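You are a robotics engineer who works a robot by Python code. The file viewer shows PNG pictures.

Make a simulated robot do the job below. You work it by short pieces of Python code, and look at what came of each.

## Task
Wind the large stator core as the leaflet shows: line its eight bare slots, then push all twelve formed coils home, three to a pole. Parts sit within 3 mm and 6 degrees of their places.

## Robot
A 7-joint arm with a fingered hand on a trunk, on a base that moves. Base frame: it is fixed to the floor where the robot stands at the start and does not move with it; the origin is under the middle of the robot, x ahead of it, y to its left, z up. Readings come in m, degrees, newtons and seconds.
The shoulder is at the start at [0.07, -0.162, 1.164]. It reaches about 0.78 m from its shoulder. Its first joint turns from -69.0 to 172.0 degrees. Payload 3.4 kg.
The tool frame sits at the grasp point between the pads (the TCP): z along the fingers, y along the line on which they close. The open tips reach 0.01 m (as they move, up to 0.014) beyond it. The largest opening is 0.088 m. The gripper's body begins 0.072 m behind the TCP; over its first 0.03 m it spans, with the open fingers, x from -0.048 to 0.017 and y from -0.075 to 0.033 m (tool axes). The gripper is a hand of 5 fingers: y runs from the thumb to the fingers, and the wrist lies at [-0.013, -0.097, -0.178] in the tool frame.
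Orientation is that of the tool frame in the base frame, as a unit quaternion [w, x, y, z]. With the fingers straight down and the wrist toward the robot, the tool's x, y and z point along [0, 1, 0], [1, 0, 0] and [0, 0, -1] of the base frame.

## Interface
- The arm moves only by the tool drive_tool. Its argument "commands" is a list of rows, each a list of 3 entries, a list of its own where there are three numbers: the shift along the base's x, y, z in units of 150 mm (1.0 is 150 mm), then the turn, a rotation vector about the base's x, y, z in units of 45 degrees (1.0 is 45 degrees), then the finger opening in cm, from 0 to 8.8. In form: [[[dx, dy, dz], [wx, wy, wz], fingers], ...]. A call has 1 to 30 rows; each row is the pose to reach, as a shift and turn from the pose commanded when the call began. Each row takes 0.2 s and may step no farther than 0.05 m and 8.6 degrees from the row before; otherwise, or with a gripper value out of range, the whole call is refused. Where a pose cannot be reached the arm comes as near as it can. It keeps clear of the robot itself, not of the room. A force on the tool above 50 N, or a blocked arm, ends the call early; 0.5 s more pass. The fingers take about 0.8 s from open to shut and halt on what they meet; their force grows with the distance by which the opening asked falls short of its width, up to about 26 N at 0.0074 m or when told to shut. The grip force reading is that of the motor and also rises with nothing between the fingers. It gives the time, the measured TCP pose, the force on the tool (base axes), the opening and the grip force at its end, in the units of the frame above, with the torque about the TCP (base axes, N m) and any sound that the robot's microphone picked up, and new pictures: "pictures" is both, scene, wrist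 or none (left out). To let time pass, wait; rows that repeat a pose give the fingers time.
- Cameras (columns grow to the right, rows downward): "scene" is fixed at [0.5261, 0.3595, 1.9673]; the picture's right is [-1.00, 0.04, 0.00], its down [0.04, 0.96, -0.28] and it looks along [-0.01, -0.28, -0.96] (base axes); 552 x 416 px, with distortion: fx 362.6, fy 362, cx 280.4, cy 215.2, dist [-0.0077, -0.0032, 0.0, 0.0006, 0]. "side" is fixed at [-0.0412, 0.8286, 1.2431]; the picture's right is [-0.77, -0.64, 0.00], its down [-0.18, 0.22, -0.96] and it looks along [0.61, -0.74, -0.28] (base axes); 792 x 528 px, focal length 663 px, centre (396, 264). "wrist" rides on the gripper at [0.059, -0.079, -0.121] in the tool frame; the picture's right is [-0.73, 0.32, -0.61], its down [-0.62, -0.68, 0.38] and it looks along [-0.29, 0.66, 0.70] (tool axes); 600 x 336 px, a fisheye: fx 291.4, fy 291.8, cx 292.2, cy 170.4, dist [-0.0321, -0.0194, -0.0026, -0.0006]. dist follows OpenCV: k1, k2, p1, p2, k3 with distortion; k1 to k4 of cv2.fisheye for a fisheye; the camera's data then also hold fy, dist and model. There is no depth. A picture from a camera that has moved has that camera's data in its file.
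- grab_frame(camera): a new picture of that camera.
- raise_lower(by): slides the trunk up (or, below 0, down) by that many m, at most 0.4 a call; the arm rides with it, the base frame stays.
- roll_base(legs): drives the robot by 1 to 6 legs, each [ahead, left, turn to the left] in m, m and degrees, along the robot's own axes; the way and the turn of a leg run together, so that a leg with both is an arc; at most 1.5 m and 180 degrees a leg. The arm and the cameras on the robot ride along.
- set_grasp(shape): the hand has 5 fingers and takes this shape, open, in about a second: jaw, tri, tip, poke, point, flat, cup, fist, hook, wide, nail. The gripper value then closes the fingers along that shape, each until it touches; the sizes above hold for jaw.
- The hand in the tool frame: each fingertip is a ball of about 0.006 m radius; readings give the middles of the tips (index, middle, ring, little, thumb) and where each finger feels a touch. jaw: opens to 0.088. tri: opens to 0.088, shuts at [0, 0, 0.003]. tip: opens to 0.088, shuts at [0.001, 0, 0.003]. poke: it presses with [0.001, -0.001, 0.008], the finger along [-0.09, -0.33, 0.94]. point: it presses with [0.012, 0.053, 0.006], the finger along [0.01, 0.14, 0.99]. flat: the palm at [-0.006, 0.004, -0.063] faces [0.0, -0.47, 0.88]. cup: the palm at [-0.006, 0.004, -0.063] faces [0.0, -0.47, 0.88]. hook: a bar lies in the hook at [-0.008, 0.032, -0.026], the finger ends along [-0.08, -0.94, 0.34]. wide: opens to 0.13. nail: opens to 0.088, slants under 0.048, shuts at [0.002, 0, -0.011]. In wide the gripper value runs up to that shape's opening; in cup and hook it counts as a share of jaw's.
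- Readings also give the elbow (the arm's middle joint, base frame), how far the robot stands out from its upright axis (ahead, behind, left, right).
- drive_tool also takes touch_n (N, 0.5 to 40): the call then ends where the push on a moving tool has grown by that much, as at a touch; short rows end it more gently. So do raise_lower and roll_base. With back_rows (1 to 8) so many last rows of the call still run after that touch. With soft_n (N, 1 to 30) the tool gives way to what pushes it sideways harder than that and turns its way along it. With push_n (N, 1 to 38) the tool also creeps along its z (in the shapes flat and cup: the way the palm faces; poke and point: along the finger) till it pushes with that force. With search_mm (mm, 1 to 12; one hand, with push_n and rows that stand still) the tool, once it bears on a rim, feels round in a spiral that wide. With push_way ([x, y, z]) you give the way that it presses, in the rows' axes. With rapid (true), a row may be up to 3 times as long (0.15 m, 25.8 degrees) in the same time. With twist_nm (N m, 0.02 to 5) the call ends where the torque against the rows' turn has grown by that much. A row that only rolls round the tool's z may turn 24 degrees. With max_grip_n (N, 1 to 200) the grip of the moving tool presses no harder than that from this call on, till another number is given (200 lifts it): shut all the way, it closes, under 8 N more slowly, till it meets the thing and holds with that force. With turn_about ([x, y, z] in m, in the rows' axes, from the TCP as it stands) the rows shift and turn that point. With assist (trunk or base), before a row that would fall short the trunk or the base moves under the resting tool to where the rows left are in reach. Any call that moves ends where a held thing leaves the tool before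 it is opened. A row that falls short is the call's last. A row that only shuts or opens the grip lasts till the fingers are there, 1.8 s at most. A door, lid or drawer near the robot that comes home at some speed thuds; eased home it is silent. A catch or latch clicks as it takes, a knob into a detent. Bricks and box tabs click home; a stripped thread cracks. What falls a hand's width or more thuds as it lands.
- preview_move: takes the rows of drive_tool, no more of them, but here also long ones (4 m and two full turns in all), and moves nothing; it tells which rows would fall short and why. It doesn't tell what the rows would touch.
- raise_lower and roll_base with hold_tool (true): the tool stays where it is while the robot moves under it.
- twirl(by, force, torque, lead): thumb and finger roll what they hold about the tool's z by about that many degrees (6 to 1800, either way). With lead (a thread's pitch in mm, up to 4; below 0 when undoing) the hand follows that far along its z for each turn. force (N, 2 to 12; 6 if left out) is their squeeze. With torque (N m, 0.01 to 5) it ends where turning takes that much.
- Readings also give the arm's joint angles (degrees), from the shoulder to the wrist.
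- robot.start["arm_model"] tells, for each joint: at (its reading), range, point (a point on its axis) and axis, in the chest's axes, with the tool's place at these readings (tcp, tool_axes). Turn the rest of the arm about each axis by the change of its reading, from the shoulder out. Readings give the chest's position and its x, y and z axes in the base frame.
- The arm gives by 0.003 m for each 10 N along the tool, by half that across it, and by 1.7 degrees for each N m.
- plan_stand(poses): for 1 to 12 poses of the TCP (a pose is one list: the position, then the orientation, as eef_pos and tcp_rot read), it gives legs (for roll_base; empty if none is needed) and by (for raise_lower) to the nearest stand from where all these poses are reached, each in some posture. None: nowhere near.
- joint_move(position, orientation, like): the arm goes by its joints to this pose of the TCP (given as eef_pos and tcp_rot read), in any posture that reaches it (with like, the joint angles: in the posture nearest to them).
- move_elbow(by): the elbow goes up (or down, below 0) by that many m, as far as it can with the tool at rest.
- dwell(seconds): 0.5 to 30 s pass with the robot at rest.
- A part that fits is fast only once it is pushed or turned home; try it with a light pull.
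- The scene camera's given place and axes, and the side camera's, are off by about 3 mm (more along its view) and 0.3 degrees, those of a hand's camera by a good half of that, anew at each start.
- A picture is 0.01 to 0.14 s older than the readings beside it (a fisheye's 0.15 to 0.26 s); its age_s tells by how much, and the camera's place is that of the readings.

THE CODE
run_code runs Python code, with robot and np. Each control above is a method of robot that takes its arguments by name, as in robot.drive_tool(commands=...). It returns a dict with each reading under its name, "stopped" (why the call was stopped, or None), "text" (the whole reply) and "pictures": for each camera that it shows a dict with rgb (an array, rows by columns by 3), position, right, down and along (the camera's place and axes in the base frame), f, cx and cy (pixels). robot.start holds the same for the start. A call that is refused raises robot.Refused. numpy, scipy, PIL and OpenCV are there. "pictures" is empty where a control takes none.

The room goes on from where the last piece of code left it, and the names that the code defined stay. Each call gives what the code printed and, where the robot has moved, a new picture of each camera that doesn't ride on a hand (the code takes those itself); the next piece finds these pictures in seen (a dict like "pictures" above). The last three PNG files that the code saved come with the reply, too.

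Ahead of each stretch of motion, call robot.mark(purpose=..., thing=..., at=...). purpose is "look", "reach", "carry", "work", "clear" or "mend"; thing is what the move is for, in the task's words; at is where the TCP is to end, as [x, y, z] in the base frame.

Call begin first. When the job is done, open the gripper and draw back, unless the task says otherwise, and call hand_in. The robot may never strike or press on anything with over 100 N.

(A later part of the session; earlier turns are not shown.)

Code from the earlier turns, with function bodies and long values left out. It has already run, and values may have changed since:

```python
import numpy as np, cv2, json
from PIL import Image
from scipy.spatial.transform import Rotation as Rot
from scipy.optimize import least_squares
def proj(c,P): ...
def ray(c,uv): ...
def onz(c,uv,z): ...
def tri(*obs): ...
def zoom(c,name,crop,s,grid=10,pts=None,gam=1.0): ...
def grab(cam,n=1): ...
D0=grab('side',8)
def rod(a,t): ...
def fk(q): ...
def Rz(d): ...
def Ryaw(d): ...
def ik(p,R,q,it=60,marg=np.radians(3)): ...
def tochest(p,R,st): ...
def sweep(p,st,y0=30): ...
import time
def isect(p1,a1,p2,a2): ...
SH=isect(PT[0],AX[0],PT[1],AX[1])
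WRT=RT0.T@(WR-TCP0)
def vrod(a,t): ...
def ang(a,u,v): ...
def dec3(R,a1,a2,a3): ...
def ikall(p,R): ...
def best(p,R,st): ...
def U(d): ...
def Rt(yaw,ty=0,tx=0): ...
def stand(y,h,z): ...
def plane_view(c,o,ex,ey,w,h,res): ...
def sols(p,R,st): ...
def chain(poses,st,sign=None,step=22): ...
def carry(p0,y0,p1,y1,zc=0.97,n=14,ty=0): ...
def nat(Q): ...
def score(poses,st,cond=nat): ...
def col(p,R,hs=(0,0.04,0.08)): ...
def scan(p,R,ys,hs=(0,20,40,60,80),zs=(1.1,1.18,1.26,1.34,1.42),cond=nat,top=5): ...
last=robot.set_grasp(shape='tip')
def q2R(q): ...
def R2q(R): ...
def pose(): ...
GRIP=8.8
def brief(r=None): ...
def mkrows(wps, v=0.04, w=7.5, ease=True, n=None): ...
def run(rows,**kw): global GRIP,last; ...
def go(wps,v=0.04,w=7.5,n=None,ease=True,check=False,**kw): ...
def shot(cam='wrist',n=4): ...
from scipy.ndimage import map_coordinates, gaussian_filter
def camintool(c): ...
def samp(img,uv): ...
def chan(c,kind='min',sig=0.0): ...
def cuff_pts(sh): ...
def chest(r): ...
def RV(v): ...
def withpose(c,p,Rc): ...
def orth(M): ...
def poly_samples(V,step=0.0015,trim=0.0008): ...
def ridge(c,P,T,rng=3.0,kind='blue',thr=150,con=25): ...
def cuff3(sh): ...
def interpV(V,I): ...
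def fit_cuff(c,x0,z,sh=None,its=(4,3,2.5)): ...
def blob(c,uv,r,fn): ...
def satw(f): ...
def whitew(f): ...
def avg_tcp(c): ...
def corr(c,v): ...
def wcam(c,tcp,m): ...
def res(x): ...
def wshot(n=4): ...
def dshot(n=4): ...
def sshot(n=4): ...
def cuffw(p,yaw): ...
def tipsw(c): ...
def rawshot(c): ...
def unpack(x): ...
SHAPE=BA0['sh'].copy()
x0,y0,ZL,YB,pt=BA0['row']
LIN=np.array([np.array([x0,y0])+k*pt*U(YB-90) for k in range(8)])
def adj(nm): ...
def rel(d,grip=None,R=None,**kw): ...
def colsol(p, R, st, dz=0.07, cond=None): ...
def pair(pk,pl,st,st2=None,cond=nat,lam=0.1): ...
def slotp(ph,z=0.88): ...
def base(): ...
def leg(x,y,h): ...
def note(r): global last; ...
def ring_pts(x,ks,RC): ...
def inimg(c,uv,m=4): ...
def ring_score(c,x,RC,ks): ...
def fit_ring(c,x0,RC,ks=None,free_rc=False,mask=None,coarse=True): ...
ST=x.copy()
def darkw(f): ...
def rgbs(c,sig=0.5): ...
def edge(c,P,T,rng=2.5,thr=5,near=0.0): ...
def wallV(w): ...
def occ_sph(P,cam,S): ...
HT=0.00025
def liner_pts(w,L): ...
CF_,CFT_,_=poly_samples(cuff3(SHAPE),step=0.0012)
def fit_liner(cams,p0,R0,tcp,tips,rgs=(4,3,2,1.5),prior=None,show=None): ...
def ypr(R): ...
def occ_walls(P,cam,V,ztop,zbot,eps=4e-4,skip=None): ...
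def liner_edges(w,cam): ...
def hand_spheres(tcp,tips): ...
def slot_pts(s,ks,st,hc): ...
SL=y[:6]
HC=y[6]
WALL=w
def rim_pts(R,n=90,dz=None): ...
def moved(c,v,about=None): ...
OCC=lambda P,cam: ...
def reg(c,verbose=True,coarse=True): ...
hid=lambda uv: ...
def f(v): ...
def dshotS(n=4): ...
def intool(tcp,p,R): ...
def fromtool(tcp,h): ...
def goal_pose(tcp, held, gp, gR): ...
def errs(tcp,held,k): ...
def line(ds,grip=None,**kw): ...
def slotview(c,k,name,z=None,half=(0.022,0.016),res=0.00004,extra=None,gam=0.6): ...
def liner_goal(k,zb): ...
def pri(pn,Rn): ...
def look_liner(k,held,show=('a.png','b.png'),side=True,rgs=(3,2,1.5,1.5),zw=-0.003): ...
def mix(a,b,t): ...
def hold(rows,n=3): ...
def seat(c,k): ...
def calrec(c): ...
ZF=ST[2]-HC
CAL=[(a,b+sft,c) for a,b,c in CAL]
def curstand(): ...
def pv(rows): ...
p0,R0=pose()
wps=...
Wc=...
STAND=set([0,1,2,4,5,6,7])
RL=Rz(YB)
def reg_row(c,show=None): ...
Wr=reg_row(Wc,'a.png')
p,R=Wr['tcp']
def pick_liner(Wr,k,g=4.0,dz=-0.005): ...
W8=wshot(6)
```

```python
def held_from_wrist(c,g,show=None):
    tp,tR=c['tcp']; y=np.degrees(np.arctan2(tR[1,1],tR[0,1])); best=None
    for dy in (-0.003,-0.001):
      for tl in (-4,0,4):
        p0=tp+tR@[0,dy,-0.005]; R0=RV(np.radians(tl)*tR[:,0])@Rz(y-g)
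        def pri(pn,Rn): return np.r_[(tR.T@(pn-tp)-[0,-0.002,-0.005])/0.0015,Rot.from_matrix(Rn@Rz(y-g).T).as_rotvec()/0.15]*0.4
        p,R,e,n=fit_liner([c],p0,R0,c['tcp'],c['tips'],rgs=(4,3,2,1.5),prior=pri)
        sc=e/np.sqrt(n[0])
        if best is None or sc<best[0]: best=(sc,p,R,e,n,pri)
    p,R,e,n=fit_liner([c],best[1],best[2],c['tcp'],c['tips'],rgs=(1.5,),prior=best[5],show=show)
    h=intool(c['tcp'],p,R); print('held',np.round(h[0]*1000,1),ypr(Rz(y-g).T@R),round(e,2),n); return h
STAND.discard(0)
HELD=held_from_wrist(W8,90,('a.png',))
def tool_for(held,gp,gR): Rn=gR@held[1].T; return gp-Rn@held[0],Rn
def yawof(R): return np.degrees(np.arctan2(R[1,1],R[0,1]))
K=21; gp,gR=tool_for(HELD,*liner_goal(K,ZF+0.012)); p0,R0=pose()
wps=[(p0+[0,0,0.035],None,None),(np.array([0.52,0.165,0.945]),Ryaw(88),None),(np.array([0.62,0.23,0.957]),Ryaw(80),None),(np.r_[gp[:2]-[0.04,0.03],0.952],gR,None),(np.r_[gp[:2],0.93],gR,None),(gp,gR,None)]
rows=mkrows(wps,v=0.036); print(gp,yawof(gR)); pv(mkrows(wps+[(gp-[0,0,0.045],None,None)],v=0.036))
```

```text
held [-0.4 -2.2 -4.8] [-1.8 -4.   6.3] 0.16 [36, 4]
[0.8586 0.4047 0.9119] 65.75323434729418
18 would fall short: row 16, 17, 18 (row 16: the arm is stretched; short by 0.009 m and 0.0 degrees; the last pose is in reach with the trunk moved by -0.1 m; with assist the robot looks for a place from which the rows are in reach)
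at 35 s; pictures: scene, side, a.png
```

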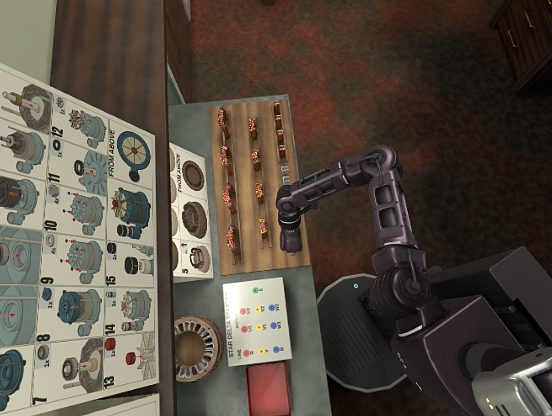

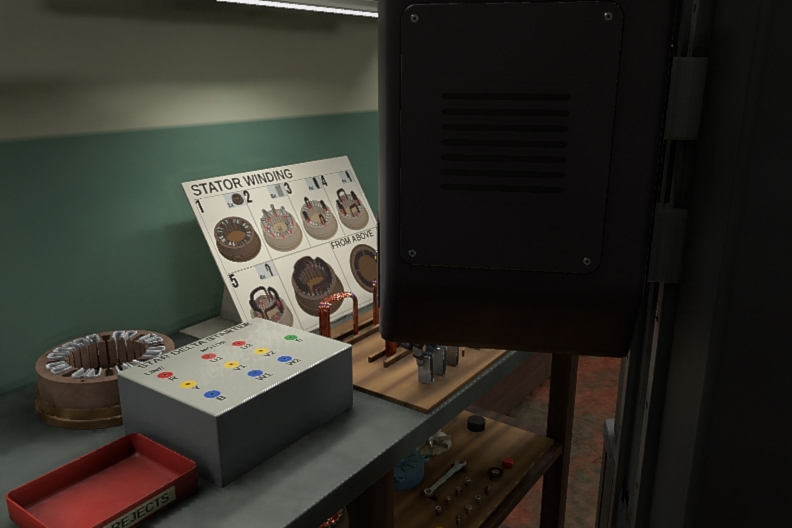

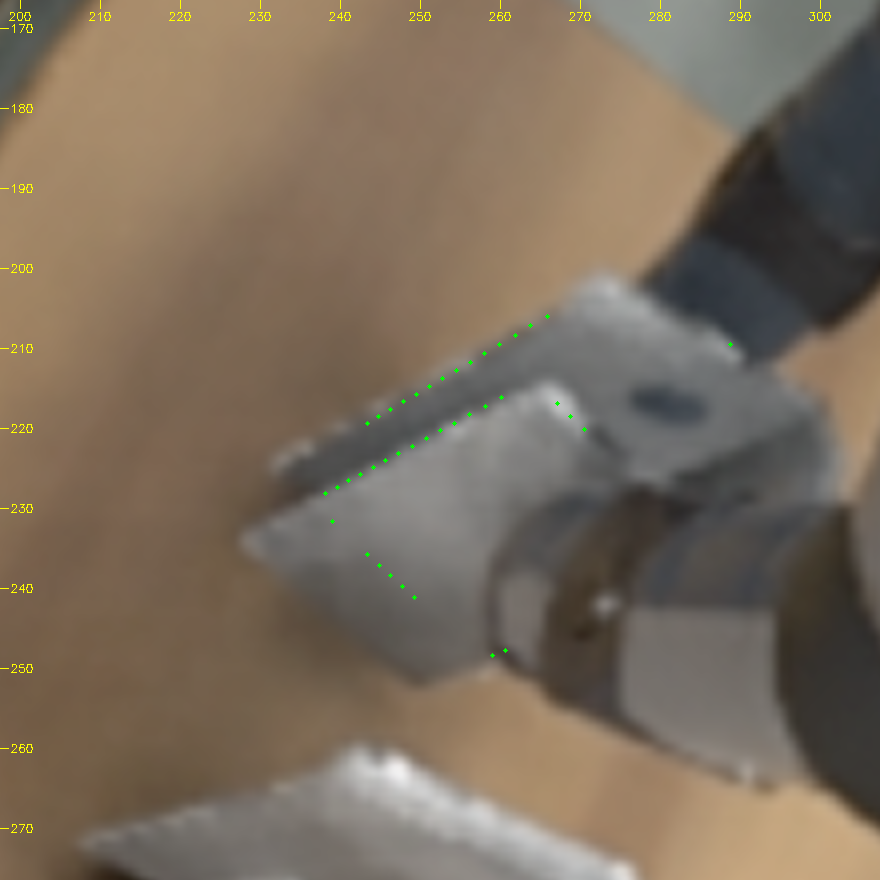

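```python
from scipy.ndimage import sobel
def grads(c,sig=0.9):
    k='_g'+str(sig)
    if k not in c:
        f=c['f32']; gx=np.stack([gaussian_filter(f[...,i],sig,order=(0,1)) for i in range(3)],-1); gy=np.stack([gaussian_filter(f[...,i],sig,order=(1,0)) for i in range(3)],-1)
        c[k]=((gx*gx).mean(-1),(gx*gy).mean(-1),(gy*gy).mean(-1))
    return c[k]
def edge_score(c,P,T,cap=8,sig=0.9):
    # P,T: (m,n,3) ; mean capped edge strength across the line, less that along it
    m,n=P.shape[:2]; uv=proj(c,P.reshape(-1,3)); t=proj(c,(P+1e-4*T).reshape(-1,3))-uv; t/=np.linalg.norm(t,axis=1)[:,None]+1e-12
    a,b,d=[map_coordinates(g,[uv[:,1],uv[:,0]],order=1,mode='nearest') for g in grads(c,sig)]
    acr=np.sqrt(np.maximum(a*t[:,1]**2-2*b*t[:,0]*t[:,1]+d*t[:,0]**2,0)); al=np.sqrt(np.maximum(a*t[:,0]**2+2*b*t[:,0]*t[:,1]+d*t[:,1]**2,0))
    return np.tanh(np.maximum(acr-al,0)/cap).reshape(m,n)
def search_pose(cams,edges,p0,R0,piv,sp,sr,N=1500,its=6,seed=0,cap=8):
    # edges: per camera (P,T) in the part's frame ; cross-entropy search about the pivot
    rng=np.random.default_rng(seed); mu=np.zeros(6); S0_=np.r_[sp,sr]; cov=np.diag(S0_**2)
    for it in range(its):
        X=rng.multivariate_normal(mu,cov,N); Rv=Rot.from_rotvec(X[:,3:]).as_matrix(); sc=-0.006*((X/S0_)**2).sum(1)
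        for c,(P,T) in zip(cams,edges):
            Pw=np.einsum('mij,nj->mni',Rv,P@R0.T+p0-piv)+piv+X[:,None,:3]; Tw=np.einsum('mij,nj->mni',Rv,T@R0.T)
            sc=sc+edge_score(c,Pw,Tw,cap,1.3 if it<3 else 0.8).mean(1)/len(cams)
        i=np.argsort(-sc)[:max(20,N//25)]; mu=X[i].mean(0); cov=np.cov(X[i].T)*1.3+np.diag((S0_*0.02)**2)
    x=X[i[0]]; Rv=RV(x[3:]); return Rv@(p0-piv)+piv+x[:3],Rv@R0,sc[i[0]]
def liner_search(cams,p0,R0,tcp,tips,sp=0.0012,sr=0.07,seeds=(0,1,2)):
    HS=hand_spheres(tcp,tips)*[1,1,1,1.15]; E=[]
    for c in cams:
        P,T=liner_pts(WALL,liner_edges(WALL,R0.T@(c['position']-p0))); ok=~occ_sph(P@R0.T+p0,c['position'],HS)
        if 'zmin' in c: ok&=(P@R0.T+p0)[:,2]>c['zmin']
        bot=(P[:,2]<-WALL[6]*0.99)&ok; E.append((np.vstack([P[ok],P[bot]]),np.vstack([T[ok],T[bot]])))
    return max((search_pose(cams,E,p0,R0,tcp[0],np.full(3,sp),np.full(3,sr),seed=s) for s in seeds),key=lambda a:a[2])
def held_from_wrist(c,g,show=None):
    tp,tR=c['tcp']; y=yawof(tR); p0=tp+tR@[0,-0.002,-0.005]; R0=Rz(y-g)
    p,R,sc=liner_search([c],p0,R0,c['tcp'],c['tips'])
    def pri(pn,Rn): return np.r_[(pn-p0)/0.0012,Rot.from_matrix(Rn@R0.T).as_rotvec()/0.1]*0.4
    p,R,e,n=fit_liner([c],p,R,c['tcp'],c['tips'],rgs=(2,1.5,1.5),prior=pri,show=show)
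    h=intool(c['tcp'],p,R); print('held',np.round(h[0]*1000,1),ypr(R0.T@R),round(sc,2),round(e,2),n); return h
t=time.time(); HELD=held_from_wrist(W8,90,('a.png',)); print(time.time()-t)
gp,gR=tool_for(HELD,*liner_goal(K,ZF+0.012)); p0,R0=pose()
wps=[(p0+[0,0,0.035],None,None),(np.array([0.52,0.165,0.945]),Ryaw(88),None),(np.array([0.62,0.23,0.957]),Ryaw(80),None),(np.r_[gp[:2]-[0.04,0.03],0.952],gR,None),(np.r_[gp[:2],0.93],gR,None),(gp,gR,None)]
print(gp,yawof(gR)); pv(mkrows(wps+[(gp-[0,0,0.04],None,None)],v=0.036))
for z in (1.22,1.19,1.16):
    st=curstand()[:3]+(z,); print(z,np.linalg.norm(tochest(gp-[0,0,0.04],gR,st)[0]+tochest(gp,gR,st)[1]@WRT-SH))
```

```text
held [-0.5 -2.1 -4. ] [-1.1 -0.8  0.9] 0.49 0.16 [37, 7]
1.5314083099365234
[0.859  0.405  0.9128] 65.01453190879855
18 every row is in reach
1.22 0.5733830844963836
1.19 0.5652720672035838
1.16 0.5586562971404144
at 35 s; pictures: scene, side, a.png
```

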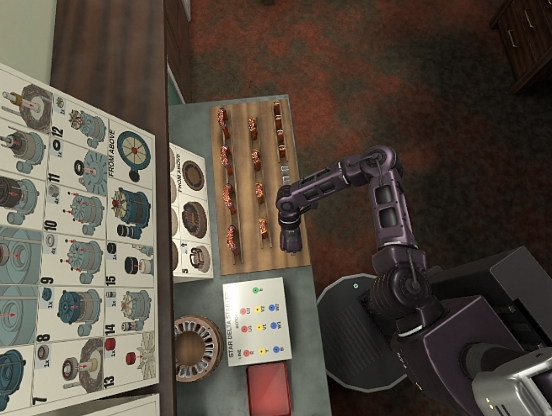

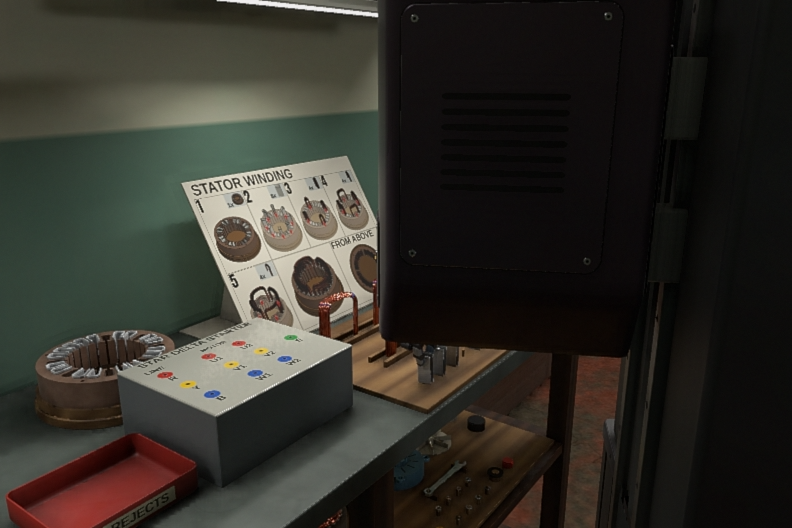

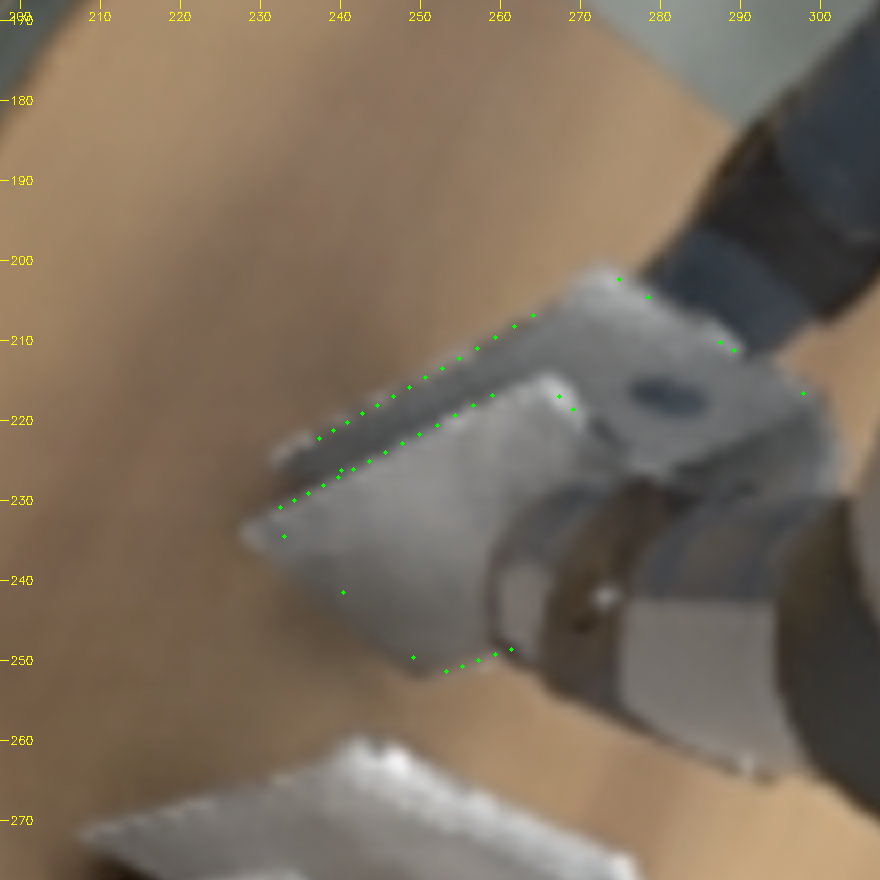

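```python
robot.mark(purpose='carry',thing='slot liner',at=[*map(float,gp[:2]),0.872])
HELD=(HELD[0],RV(np.radians(2.5)*np.array([1.,0,0]))@HELD[1]); print(fromtool(W8['tcp'],HELD)[1]@[0,0,-1])
gp,gR=tool_for(HELD,*liner_goal(K,ZF+0.013))
wps=[(p0+[0,0,0.035],None,None),(np.array([0.52,0.165,0.945]),Ryaw(88),None),(np.array([0.62,0.23,0.965]),Ryaw(80),None),(gp+[0,0,0.06],gR,None)]
rows=mkrows(wps,v=0.036)
if pv(rows):
    run(rows); note(robot.raise_lower(by=-0.06)); note(robot.dwell(seconds=0.5)); print(last['joint angles'],last['chest position'])
def look_liner(k,held,show=('a.png','b.png'),search=True,sp=0.0008,sr=0.05):
    Wc=reg(wshot(6)); calrec(Wc); Dc=dshotS(6); p,R=fromtool(Wc['tcp'],held); Wc['zmin']=ZF-0.004; Dc['zmin']=ZF+0.005
    if search: p,R,sc=liner_search([Wc,Dc],p,R,Wc['tcp'],Wc['tips'],sp,sr)
    p,R,e,n=fit_liner([Wc,Dc],p,R,Wc['tcp'],Wc['tips'],rgs=(2,1.5,1.5),show=show)
    h=intool(Wc['tcp'],p,R); errs(Wc['tcp'],h,k); print('   fit',round(e,2),n,'in tool',np.round(h[0]*1000,1),'tcp',Wc['tcp'][0])
    return Wc,Dc,h
Wc,Dc,h=look_liner(K,HELD); zoom(Wc,'c.png',(0,0,600,336),2.4,grid=40,gam=0.8)
```

```text
[ 0.0161 -0.0263 -0.9995]
16 every row is in reach
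t 39.3 pos [0.8577 0.4042 0.9726] yaw 65.5 F [0.7, -0.4, -0.2] T [-0.06, -0.02, -0.02] w 0.0078 ff 4.1 stop None
    touch: [[0.0003, 0.0032, 0.0017], -, -, -, [-0.0004, -0.0078, 0.0008]] | joints allow a turn about the tool's z of: [30.0, -10.0]
t 40.6 pos [0.8569 0.404  0.9131] yaw 65.5 F [-0.7, 0.4, 0.6] T [0.0, 0.03, 0.0] w 0.0081 ff 3.9 stop None
    touch: [[-0.0001, 0.0038, 0.0021], -, -, -, [0.0002, -0.007, 0.0013]]
t 41.1 pos [0.857  0.404  0.9126] yaw 65.5 F [0.5, -0.4, -0.1] T [0.02, -0.02, -0.01] w 0.0081 ff 3.9 stop None
    mean force: [0.35, -0.09, -0.3] | touch: [[0.0001, 0.0046, 0.0018], -, -, -, [-0.0001, -0.0084, 0.0007]]
[85.8, 50.8, -103.8, 44.8, 133.9, -51.4, -58.0] [0.1457, 0.4236, 1.1684]
reg [-0.3 -0.4  0.4] [-0.15 -0.14 -0.15] 399 79 0.1
bottom err (rad,tan) mm [-2.09 -5.61] above face 15.7 ypr [-7.5  2.  -3.1]
   fit 0.23 [38, 2, 65, 10] in tool [-1.2 -2.7 -7.1] tcp [0.8568 0.403  0.9135]
at 41 s; pictures: scene, side, a.png, b.png, c.png
```

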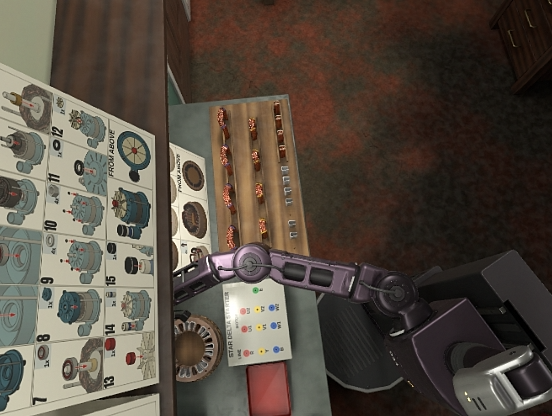

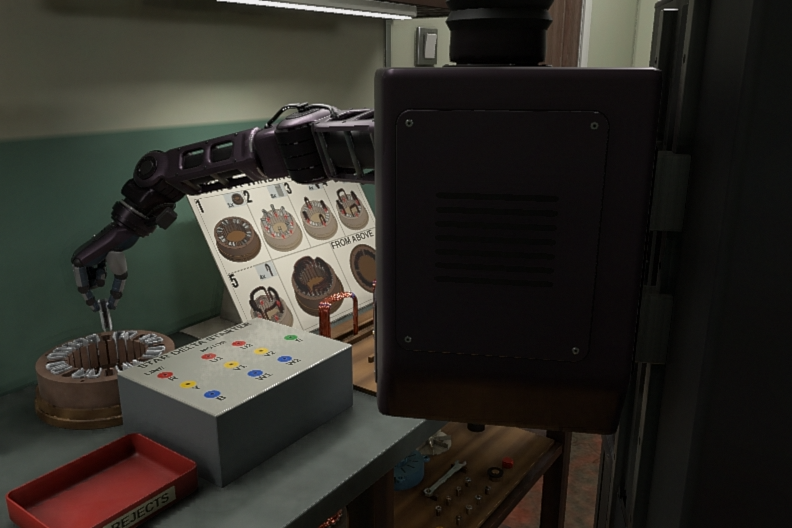

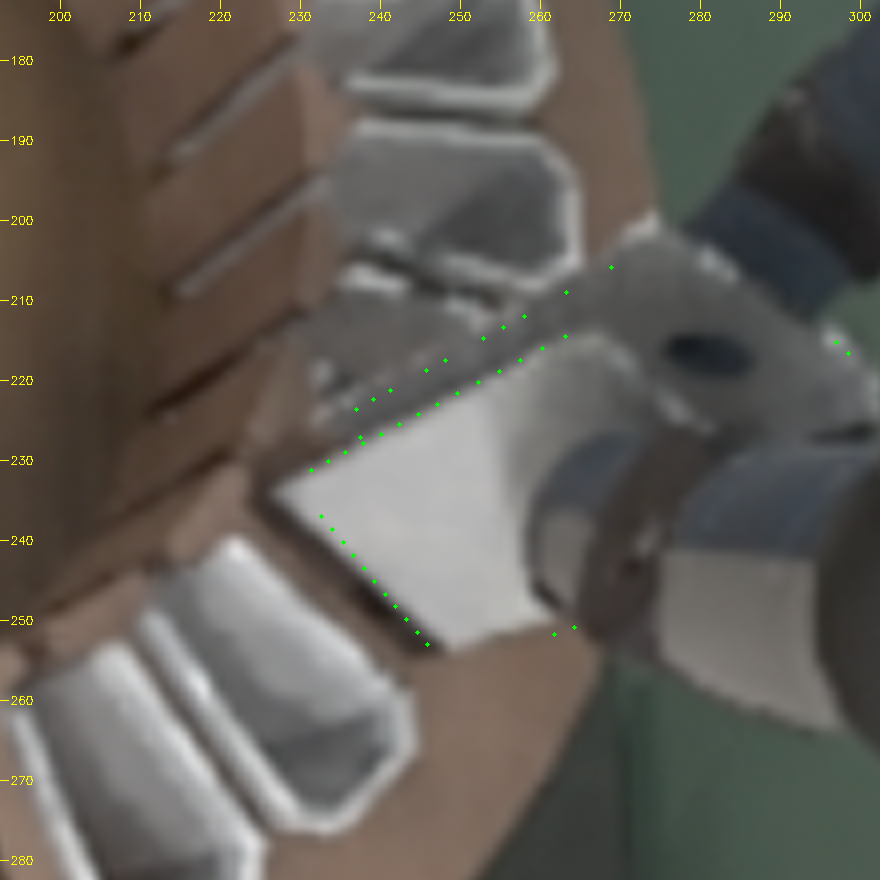

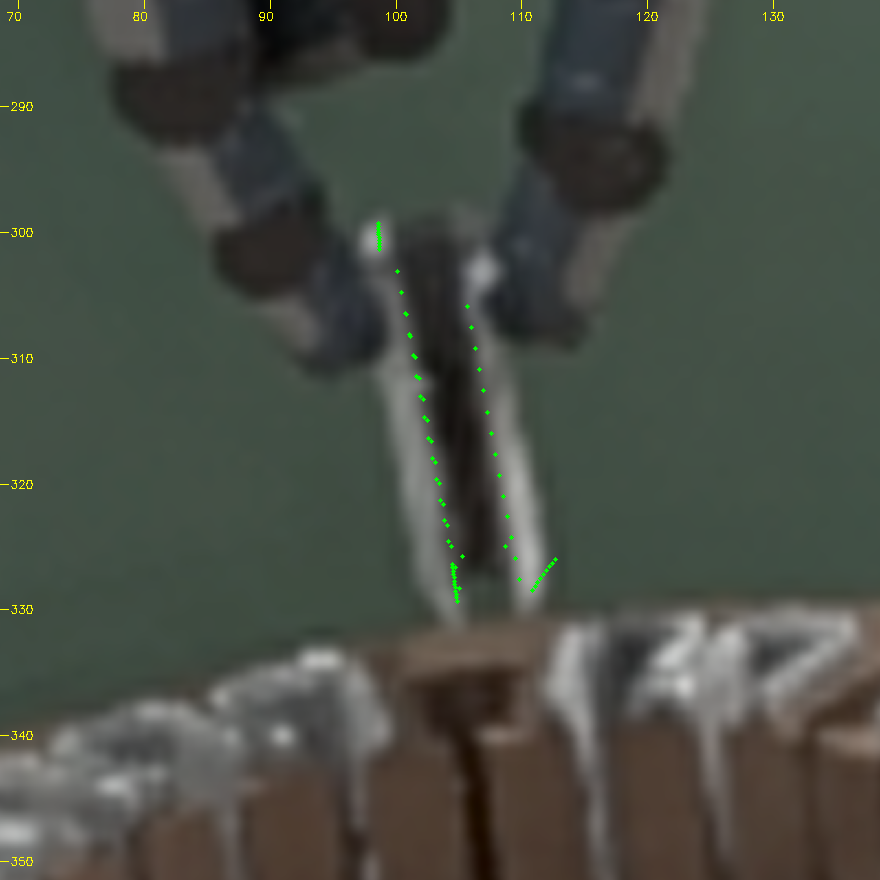

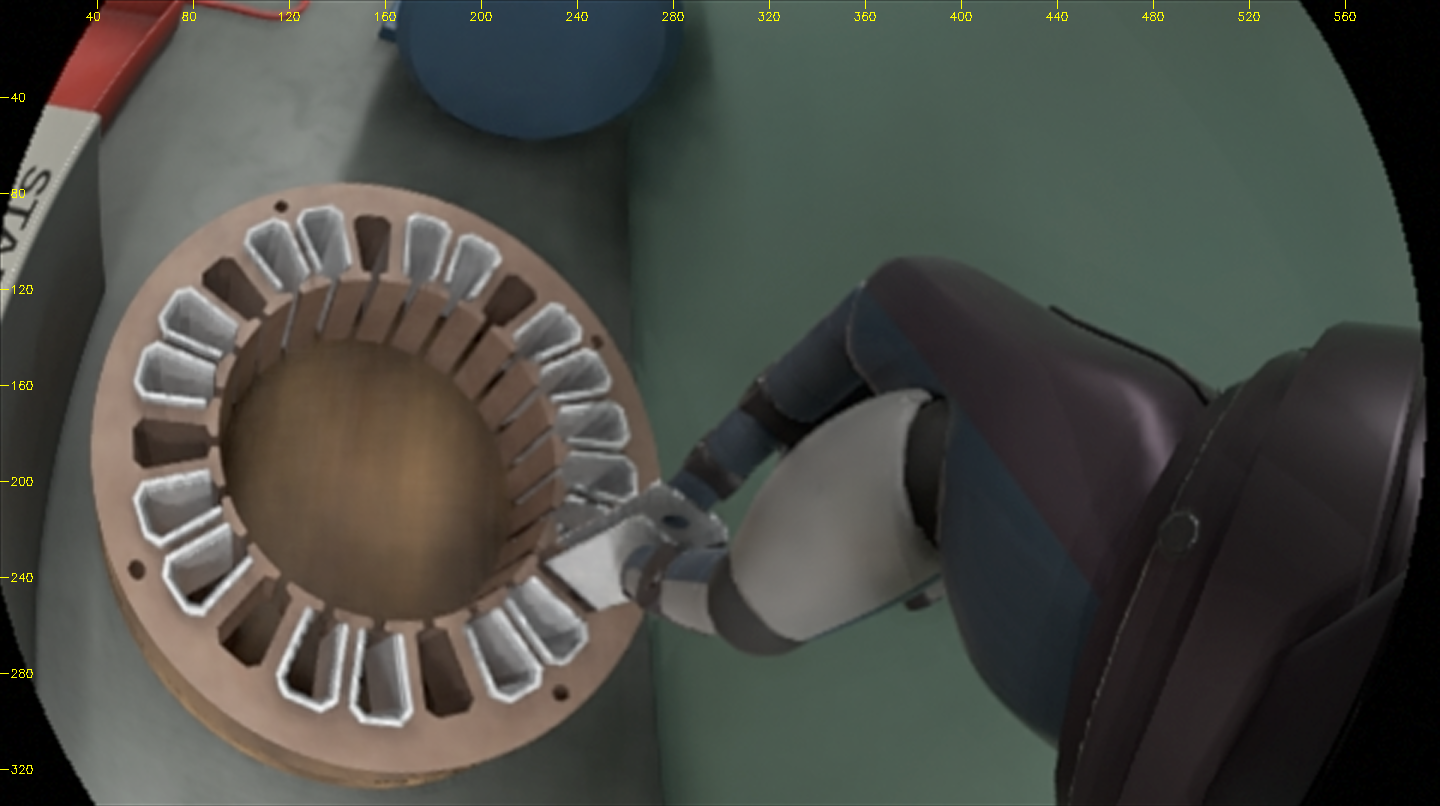

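```python
BG=dict(D0)  # side picture with the hand away
def vert(i,where):
    if where=='b': return np.r_[wallV(WALL)[i]*[1,1+HT/0.0035*0.5],-WALL[6]]
    return np.r_[cuff_pts(SHAPE)[i],0]
def fit_clicks(cl,p0,R0,sp=0.002,sr=0.15):
    def f(x):
        R=RV(x[3:])@R0; p=p0+x[:3]
        return np.concatenate([(proj(c,p+R@v)[0]-uv)/s for c,v,uv,s in cl]+[x[:3]/sp,x[3:]/sr])
    rr=least_squares(f,np.zeros(6),x_scale=[1e-3]*3+[.02]*3); print('click res',np.round(rr.fun[:-6],1)); return p0+rr.x[:3],RV(rr.x[3:])@R0
def sil_mask(c,p,R,P,T,w=None):
    # which samples lie on the outline of the liner's walls, and the outward normal's sign
    V=wallV(WALL); top=np.c_[V,np.zeros(6)]; bot=np.c_[V,np.full(6,-WALL[6])]
    a=proj(c,top@R.T+p); b=proj(c,bot@R.T+p); o=np.floor(np.vstack([a,b]).min(0))-6; S=8; sz=((np.vstack([a,b]).max(0)-o+6)*S).astype(int)
    M=np.zeros(sz[::-1],np.uint8)
    for i in range(5):
        q=np.round((np.array([a[i],a[i+1],b[i+1],b[i]])-o)*S).astype(np.int32); cv2.fillConvexPoly(M,q,1); cv2.polylines(M,[q],True,1,2)
    Pw=P@R.T+p; uv=proj(c,Pw); t=proj(c,Pw+1e-4*T@R.T)-uv; t/=np.linalg.norm(t,axis=1)[:,None]+1e-12; n=np.c_[-t[:,1],t[:,0]]
    g=lambda X:M[np.clip(((X[:,1]-o[1])*S).astype(int),0,sz[1]-1),np.clip(((X[:,0]-o[0])*S).astype(int),0,sz[0]-1)]
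    out=lambda s:(g(uv+s*0.8*n)+g(uv+s*1.6*n)+g(uv+s*2.4*n))==0
    return out(1).astype(int)-out(-1).astype(int)
def edge2(c,P,T,rng,pol,thr=5,near=1.0):
    # pol: +1/-1 = brighter on the side against n / along n ; 0 = any
    uv=proj(c,P); t=proj(c,P+T*1e-4)-uv; t/=np.linalg.norm(t,axis=1)[:,None]+1e-12; n=np.c_[-t[:,1],t[:,0]]
    s=np.arange(-rng-0.1,rng+.11,0.1); X=uv[:,None]+s[None,:,None]*n[:,None]
    g=np.stack([(samp(ch,X)*2+samp(ch,X+t[:,None]*0.8)+samp(ch,X-t[:,None]*0.8))/4 for ch in rgbs(c)],-1); dg=(g[:,2:]-g[:,:-2])/0.2
    G=np.linalg.norm(dg,axis=-1)/np.sqrt(3); G=np.where((pol[:,None]==0)|(pol[:,None]*dg[...,2]<0),G,0); s=s[1:-1]
    pk=np.zeros_like(G,bool); pk[:,1:-1]=(G[:,1:-1]>=G[:,2:])&(G[:,1:-1]>=G[:,:-2])
    sc=np.where(pk,G*np.exp(-near*(s/rng)**2),0); i=sc.argmax(1); st=G[np.arange(len(i)),i]; ok=(sc.max(1)>0)&(st>thr)&inimg(c,uv)
    return uv+s[i][:,None]*n,n,ok
def liner_obs(c,p,R,HS):
    cam=R.T@(c['position']-p); L=liner_edges(WALL,cam); P,T=liner_pts(WALL,L); Pw=P@R.T+p; keep=~occ_sph(Pw,c['position'],HS)
    if 'zmin' in c: keep&=Pw[:,2]>c['zmin']
    pol=np.zeros(len(P),int); V=wallV(WALL)
    if c.get('model')!='fisheye':
        sg=sil_mask(c,p,R,P,T); keep&=sg!=0
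    else:
        fac=[np.array([-(V[i+1]-V[i])[1],(V[i+1]-V[i])[0]])@(cam[:2]-V[i])>0 for i in range(5)]
        uv=proj(c,Pw); t=proj(c,Pw+1e-4*T@R.T)-uv; n=np.c_[-t[:,1],t[:,0]]
        for j,l in enumerate(L):
            i=int(l[0]); fs=[i] if l[4]==0 else [k for k in (i-1,i) if 0<=k<5]; fs=[k for k in fs if fac[k]]
            if fs:
                k=fs[0]; cen=np.r_[(V[k]+V[k+1])/2,-WALL[6]*0.6]; pol[j]=-np.sign((proj(c,cen@R.T+p)[0]-uv[j])@n[j])
    return P[keep],T[keep],pol[keep]
def fit_liner2(cams,p0,R0,tcp,tips,rgs=(2,1.5,1.2),sp=0.002,sr=0.1,show=None,prior=None):
    p,R=p0.copy(),R0.copy(); HS=hand_spheres(tcp,tips)*[1,1,1,1.08]
    for rg in rgs:
        E=[]
        for c in cams:
            wr=c.get('model')=='fisheye'; P,T,pol=liner_obs(c,p,R,HS)
            if len(P):
                uv,n,ok=edge2(c,P@R.T+p,T@R.T,rg if wr else max(1.2,rg*0.7),pol,thr=4); wt=np.where(pol!=0,1,0.5) if wr else np.ones(len(P)); E.append((c,P[ok],uv[ok],n[ok],wt[ok]))
            Pw=CF_@R.T+p; uv,n,ok=ridge(c,Pw,CFT_@R.T,2.5 if wr else 1.6,thr=90,con=12); ok&=~occ_sph(Pw,c['position'],HS); E.append((c,CF_[ok],uv[ok],n[ok],np.full(ok.sum(),0.6 if wr else 0.35)))
        def f(x):
            Rn=RV(x[3:])@R; pn=p+x[:3]; pr=np.r_[(pn-p0)/sp,Rot.from_matrix(Rn@R0.T).as_rotvec()/sr]*0.4
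            return np.concatenate([wt*((proj(c,P@Rn.T+pn)-uv)*n).sum(1) for c,P,uv,n,wt in E if len(P)]+[pr]+([prior(pn,Rn)] if prior else []))
        rr=least_squares(f,np.zeros(6),x_scale=[1e-3]*3+[0.02]*3,loss='cauchy',f_scale=0.25*rg); p=p+rr.x[:3]; R=RV(rr.x[3:])@R
    if show: show_liner(cams,p,R,show)
    return p,R,np.median(np.abs(rr.fun)),[len(e[1]) for e in E]
def show_liner(cams,p,R,name):
    ims=[]
    for c in cams:
        P,T=liner_pts(WALL,liner_edges(WALL,R.T@(c['position']-p))); uv=proj(c,np.vstack([P,CF_])@R.T+p); m=((uv.min(0)+uv.max(0))/2).astype(int); h=50 if c.get('model')=='fisheye' else 28
        ims.append(zoom(c,'/tmp/t.png',(m[0]-h,m[1]-h,m[0]+h,m[1]+h),350/h,pts=uv,gam=0.75,grid=10 if h>30 else 5))
    Image.fromarray(np.hstack([i[:700,:700] for i in ims])).save(name)
p,R=fromtool(Wc['tcp'],HELD)
cl=[(Wc,vert(5,'b'),(226.6,233.7),0.5),(Wc,vert(4,'b'),(248.5,254.3),0.7),(Wc,vert(0,'b'),(231,224.3),1),(Wc,vert(0,'t'),(273,201.5),1.2),(Wc,vert(5,'t'),(265.5,215.5),1.2),(Dc,vert(0,'b'),(104.8,330.8),0.6),(Dc,vert(5,'b'),(110.3,330.3),0.6),(Dc,vert(5,'t'),(106.8,303.3),0.7),(Dc,vert(0,'t'),(99.5,303.3),1)]
p,R=fit_clicks(cl,p,R); errs(Wc['tcp'],intool(Wc['tcp'],p,R),K)
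p,R,e,n=fit_liner2([Wc,Dc],p,R,Wc['tcp'],Wc['tips'],show='a.png'); h=intool(Wc['tcp'],p,R); errs(Wc['tcp'],h,K); print(e,n,h[0])
p,R,e,n=fit_liner2([Wc,Dc],*fromtool(Wc['tcp'],HELD),Wc['tcp'],Wc['tips'],rgs=(4,3,2,1.5,1.2)); h_=intool(Wc['tcp'],p,R); errs(Wc['tcp'],h_,K); print(e,n,h_[0])
```

```text
click res [ 0.8 -0.1 -0.8 -0.7  0.9  0.5 -0.1 -0.4  0.4 -0.3  0.9  1.5  0.7  0.8  0.7 -1.3  0.4  0.2]
bottom err (rad,tan) mm [-2.71 -4.23] above face 13.2 ypr [ 0.2  1.1 -1.2]
bottom err (rad,tan) mm [-2.29 -3.59] above face 12.1 ypr [ 1.8  2.1 -2.5]
0.1752095442575457 [45, 8, 51, 5] [-0.0008 -0.001  -0.0034]
bottom err (rad,tan) mm [-2.2  -3.59] above face 12.1 ypr [ 1.7  2.  -2.7]
0.18442350074263159 [45, 7, 50, 5] [-0.0008 -0.0009 -0.0034]
at 41 s; pictures: t.png, a.png
```

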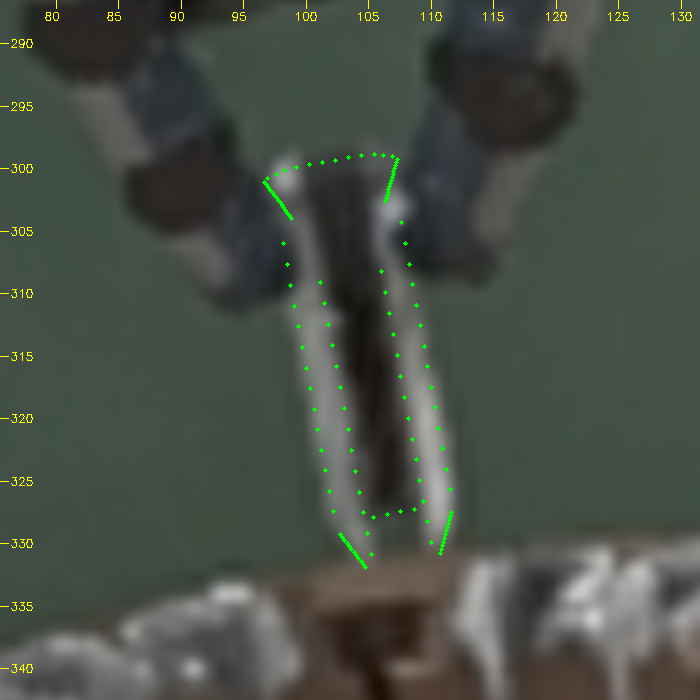

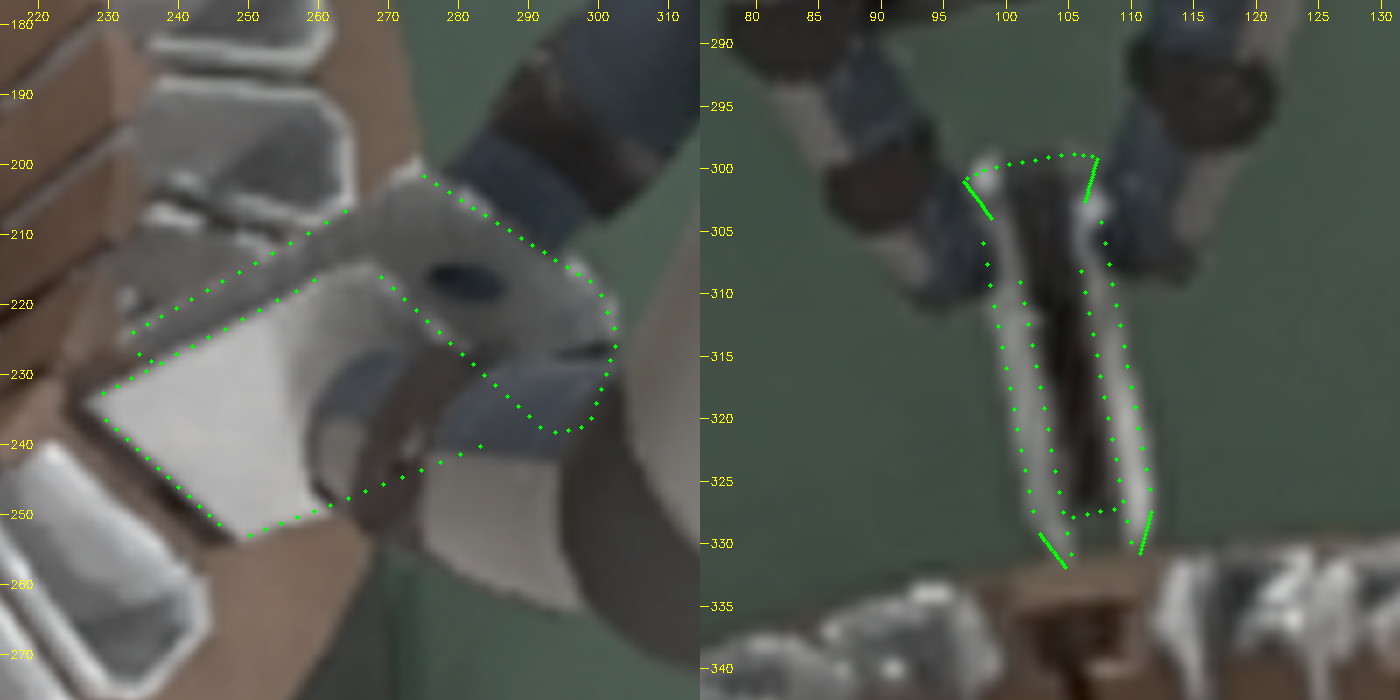

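```python
_zoom=zoom
class _No:
    def save(self,*a): pass
def zoomim(*a,**k):
    old=Image.Image.save; Image.Image.save=lambda *x,**y:None
    try: return _zoom(*a,**k)
    finally: Image.Image.save=old
def show_liner(cams,p,R,name):
    ims=[]
    for c in cams:
        P,T=liner_pts(WALL,liner_edges(WALL,R.T@(c['position']-p))); uv=proj(c,np.vstack([P,CF_])@R.T+p); m=((uv.min(0)+uv.max(0))/2).astype(int); h=50 if c.get('model')=='fisheye' else 28
        ims.append(zoomim(c,'',(m[0]-h,m[1]-h,m[0]+h,m[1]+h),350/h,pts=uv,gam=0.75,grid=10 if h>30 else 5))
    Image.fromarray(np.hstack([i[:700,:700] for i in ims])).save(name)
def look_liner(k,held,show='a.png',rgs=(4,3,2,1.5,1.2),sp=0.002,sr=0.1):
    Wc=reg(wshot(6)); calrec(Wc); Dc=dshotS(6); p,R=fromtool(Wc['tcp'],held); Wc['zmin']=ZF-0.004; Dc['zmin']=ZF+0.005
    p,R,e,n=fit_liner2([Wc,Dc],p,R,Wc['tcp'],Wc['tips'],rgs=rgs,show=show,sp=sp,sr=sr)
    h=intool(Wc['tcp'],p,R); errs(Wc['tcp'],h,k); print('   fit',round(e,2),n,'in tool',np.round(h[0]*1000,1),'tcp',Wc['tcp'][0])
    return Wc,Dc,h
HELD=h
gp,gR=goal_pose(Wc['tcp'],HELD,*liner_goal(K,ZF+0.002)); p0=pose()[0]; print(gp-p0)
run(hold(mkrows([(np.r_[gp[:2],gp[2]+0.005],gR,None),(gp,gR,None)],n=3,ease=False)))
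Wc,Dc,h=look_liner(K,HELD,rgs=(2,1.5,1.2),sp=0.001,sr=0.03); errs(Wc['tcp'],HELD,K); slotview(Wc,K,'b.png')
zoom(Dc,'c.png',(85,310,130,350),20,pts=proj(Dc,slot_pts(SL,[K],ST,HC)[0]),gam=0.7,grid=5)
```

```text
[ 0.0017  0.0012 -0.01  ]
t 42.4 pos [0.86   0.4054 0.902 ] yaw 63.5 F [-0.3, 0.6, 0.2] T [-0.04, -0.05, 0.0] w 0.0083 ff 4.0 stop None
    mean force: [0.15, 0.31, 0.06] | touch: [[-0.0007, 0.004, 0.0021], -, -, -, [-0.0007, -0.0087, 0.0012]] | joints allow a turn about the tool's z of: [20.0, -10.0]
reg [-0. -0.  0.] [0. 0. 0.] 381 73 0.5
bottom err (rad,tan) mm [0.6  0.79] above face 2.2 ypr [ 5.4 -0.5  0.1]
   fit 0.24 [46, 3, 22, 0] in tool [-0.7 -1.7 -4.9] tcp [0.8594 0.4055 0.9023]
bottom err (rad,tan) mm [0.1  1.84] above face 0.8 ypr [-0.1  0.3  0.5]
at 42 s; pictures: scene, side, a.png, b.png, c.png
```

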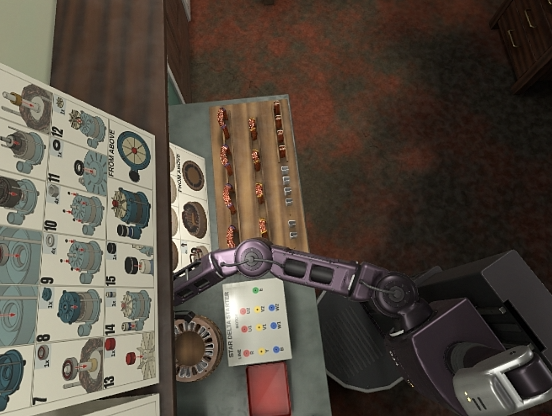

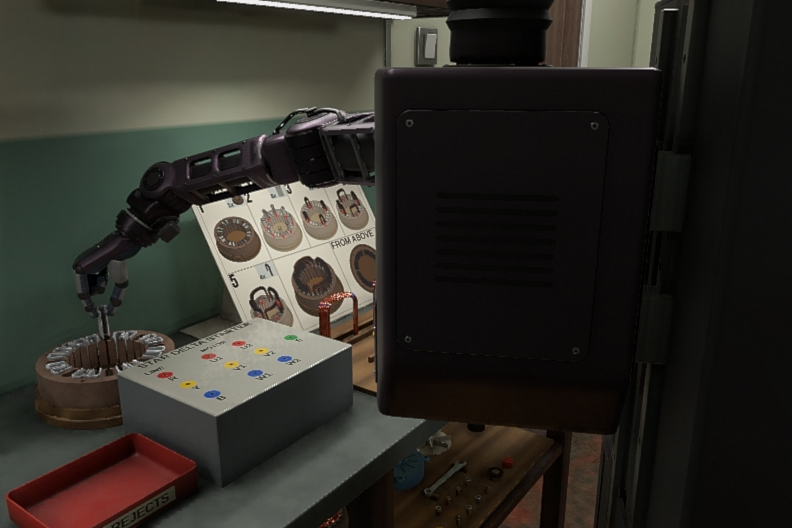

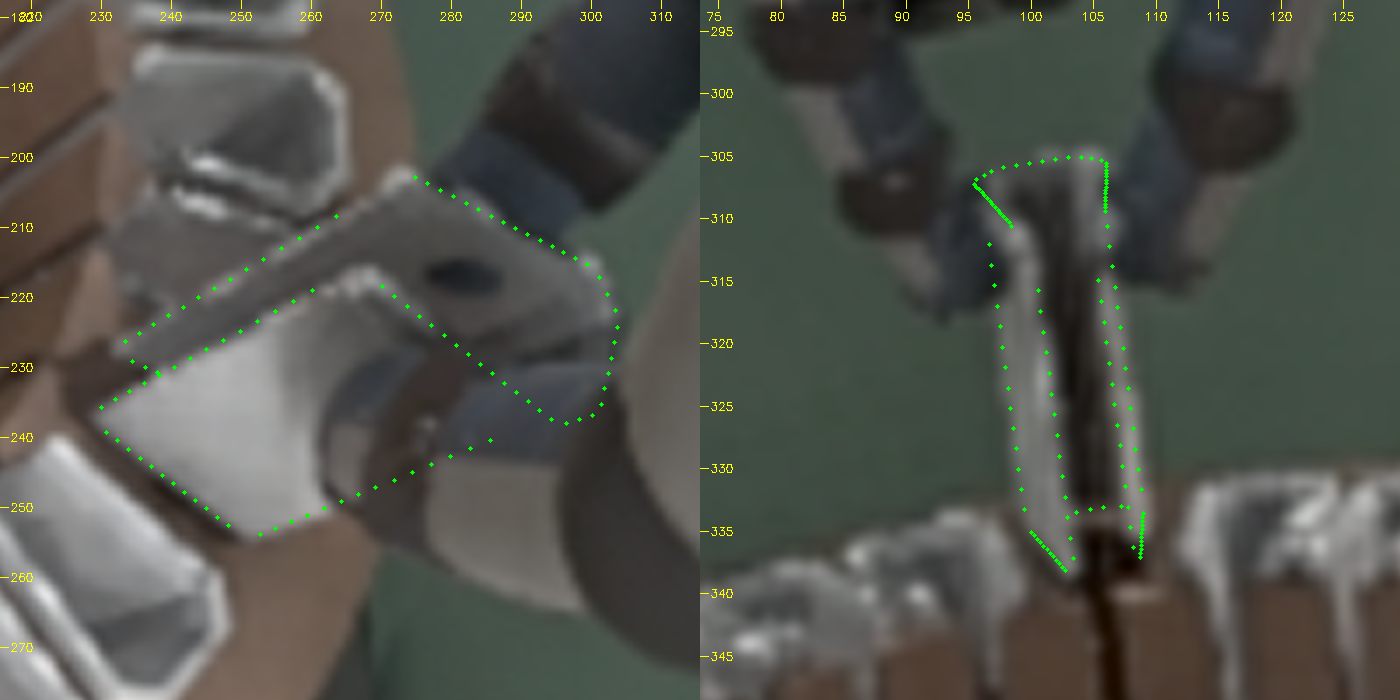

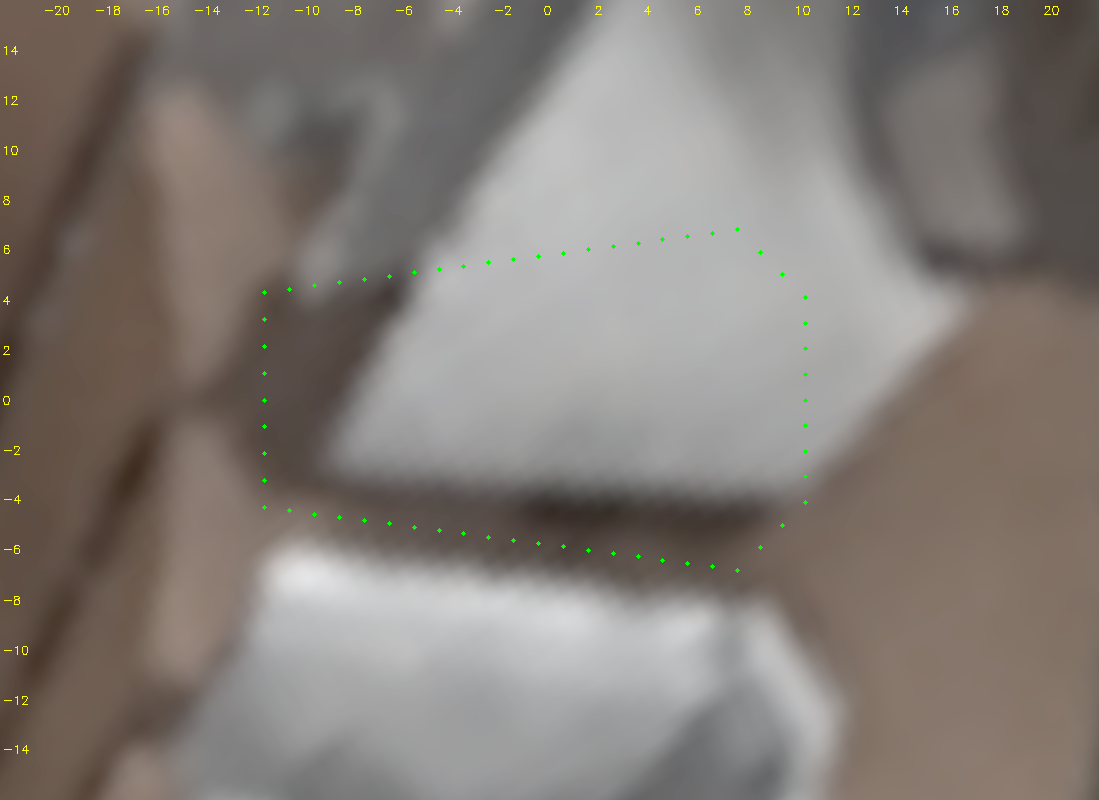

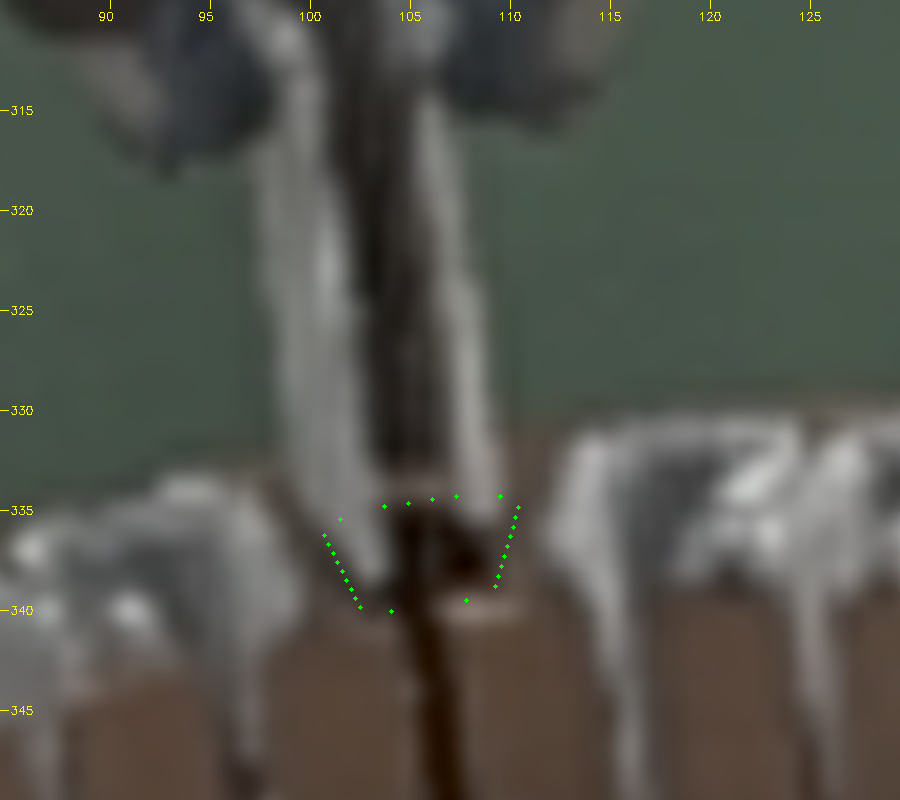

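```python
from scipy.optimize import least_squares as _lsq
def least_squares(f,x0,**kw):
    x0=np.array(x0,float); r=_lsq(lambda d:f(x0+d),np.zeros(len(x0)),**kw); r.x=r.x+x0; return r
CAL.pop()
Wc,Dc,h=look_liner(K,h,rgs=(3,2,1.5,1.2),sp=0.002,sr=0.1); slotview(Wc,K,'b.png'); print(last['fingertips'][0],last['fingertips'][4])
```

```text
reg [-0.8 -0.1  0.4] [-0.15 -0.11 -0.16] 386 74 0.11
bottom err (rad,tan) mm [0.94 0.49] above face 1.7 ypr [ 5.6 -0.6 -0.2]
   fit 0.21 [46, 5, 23, 0] in tool [-1.  -1.1 -3.9] tcp [0.8591 0.4048 0.9027]
[0.001, 0.0083, 0.0038] [-0.0009, -0.0119, 0.0015]
at 42 s; pictures: a.png, b.png
```

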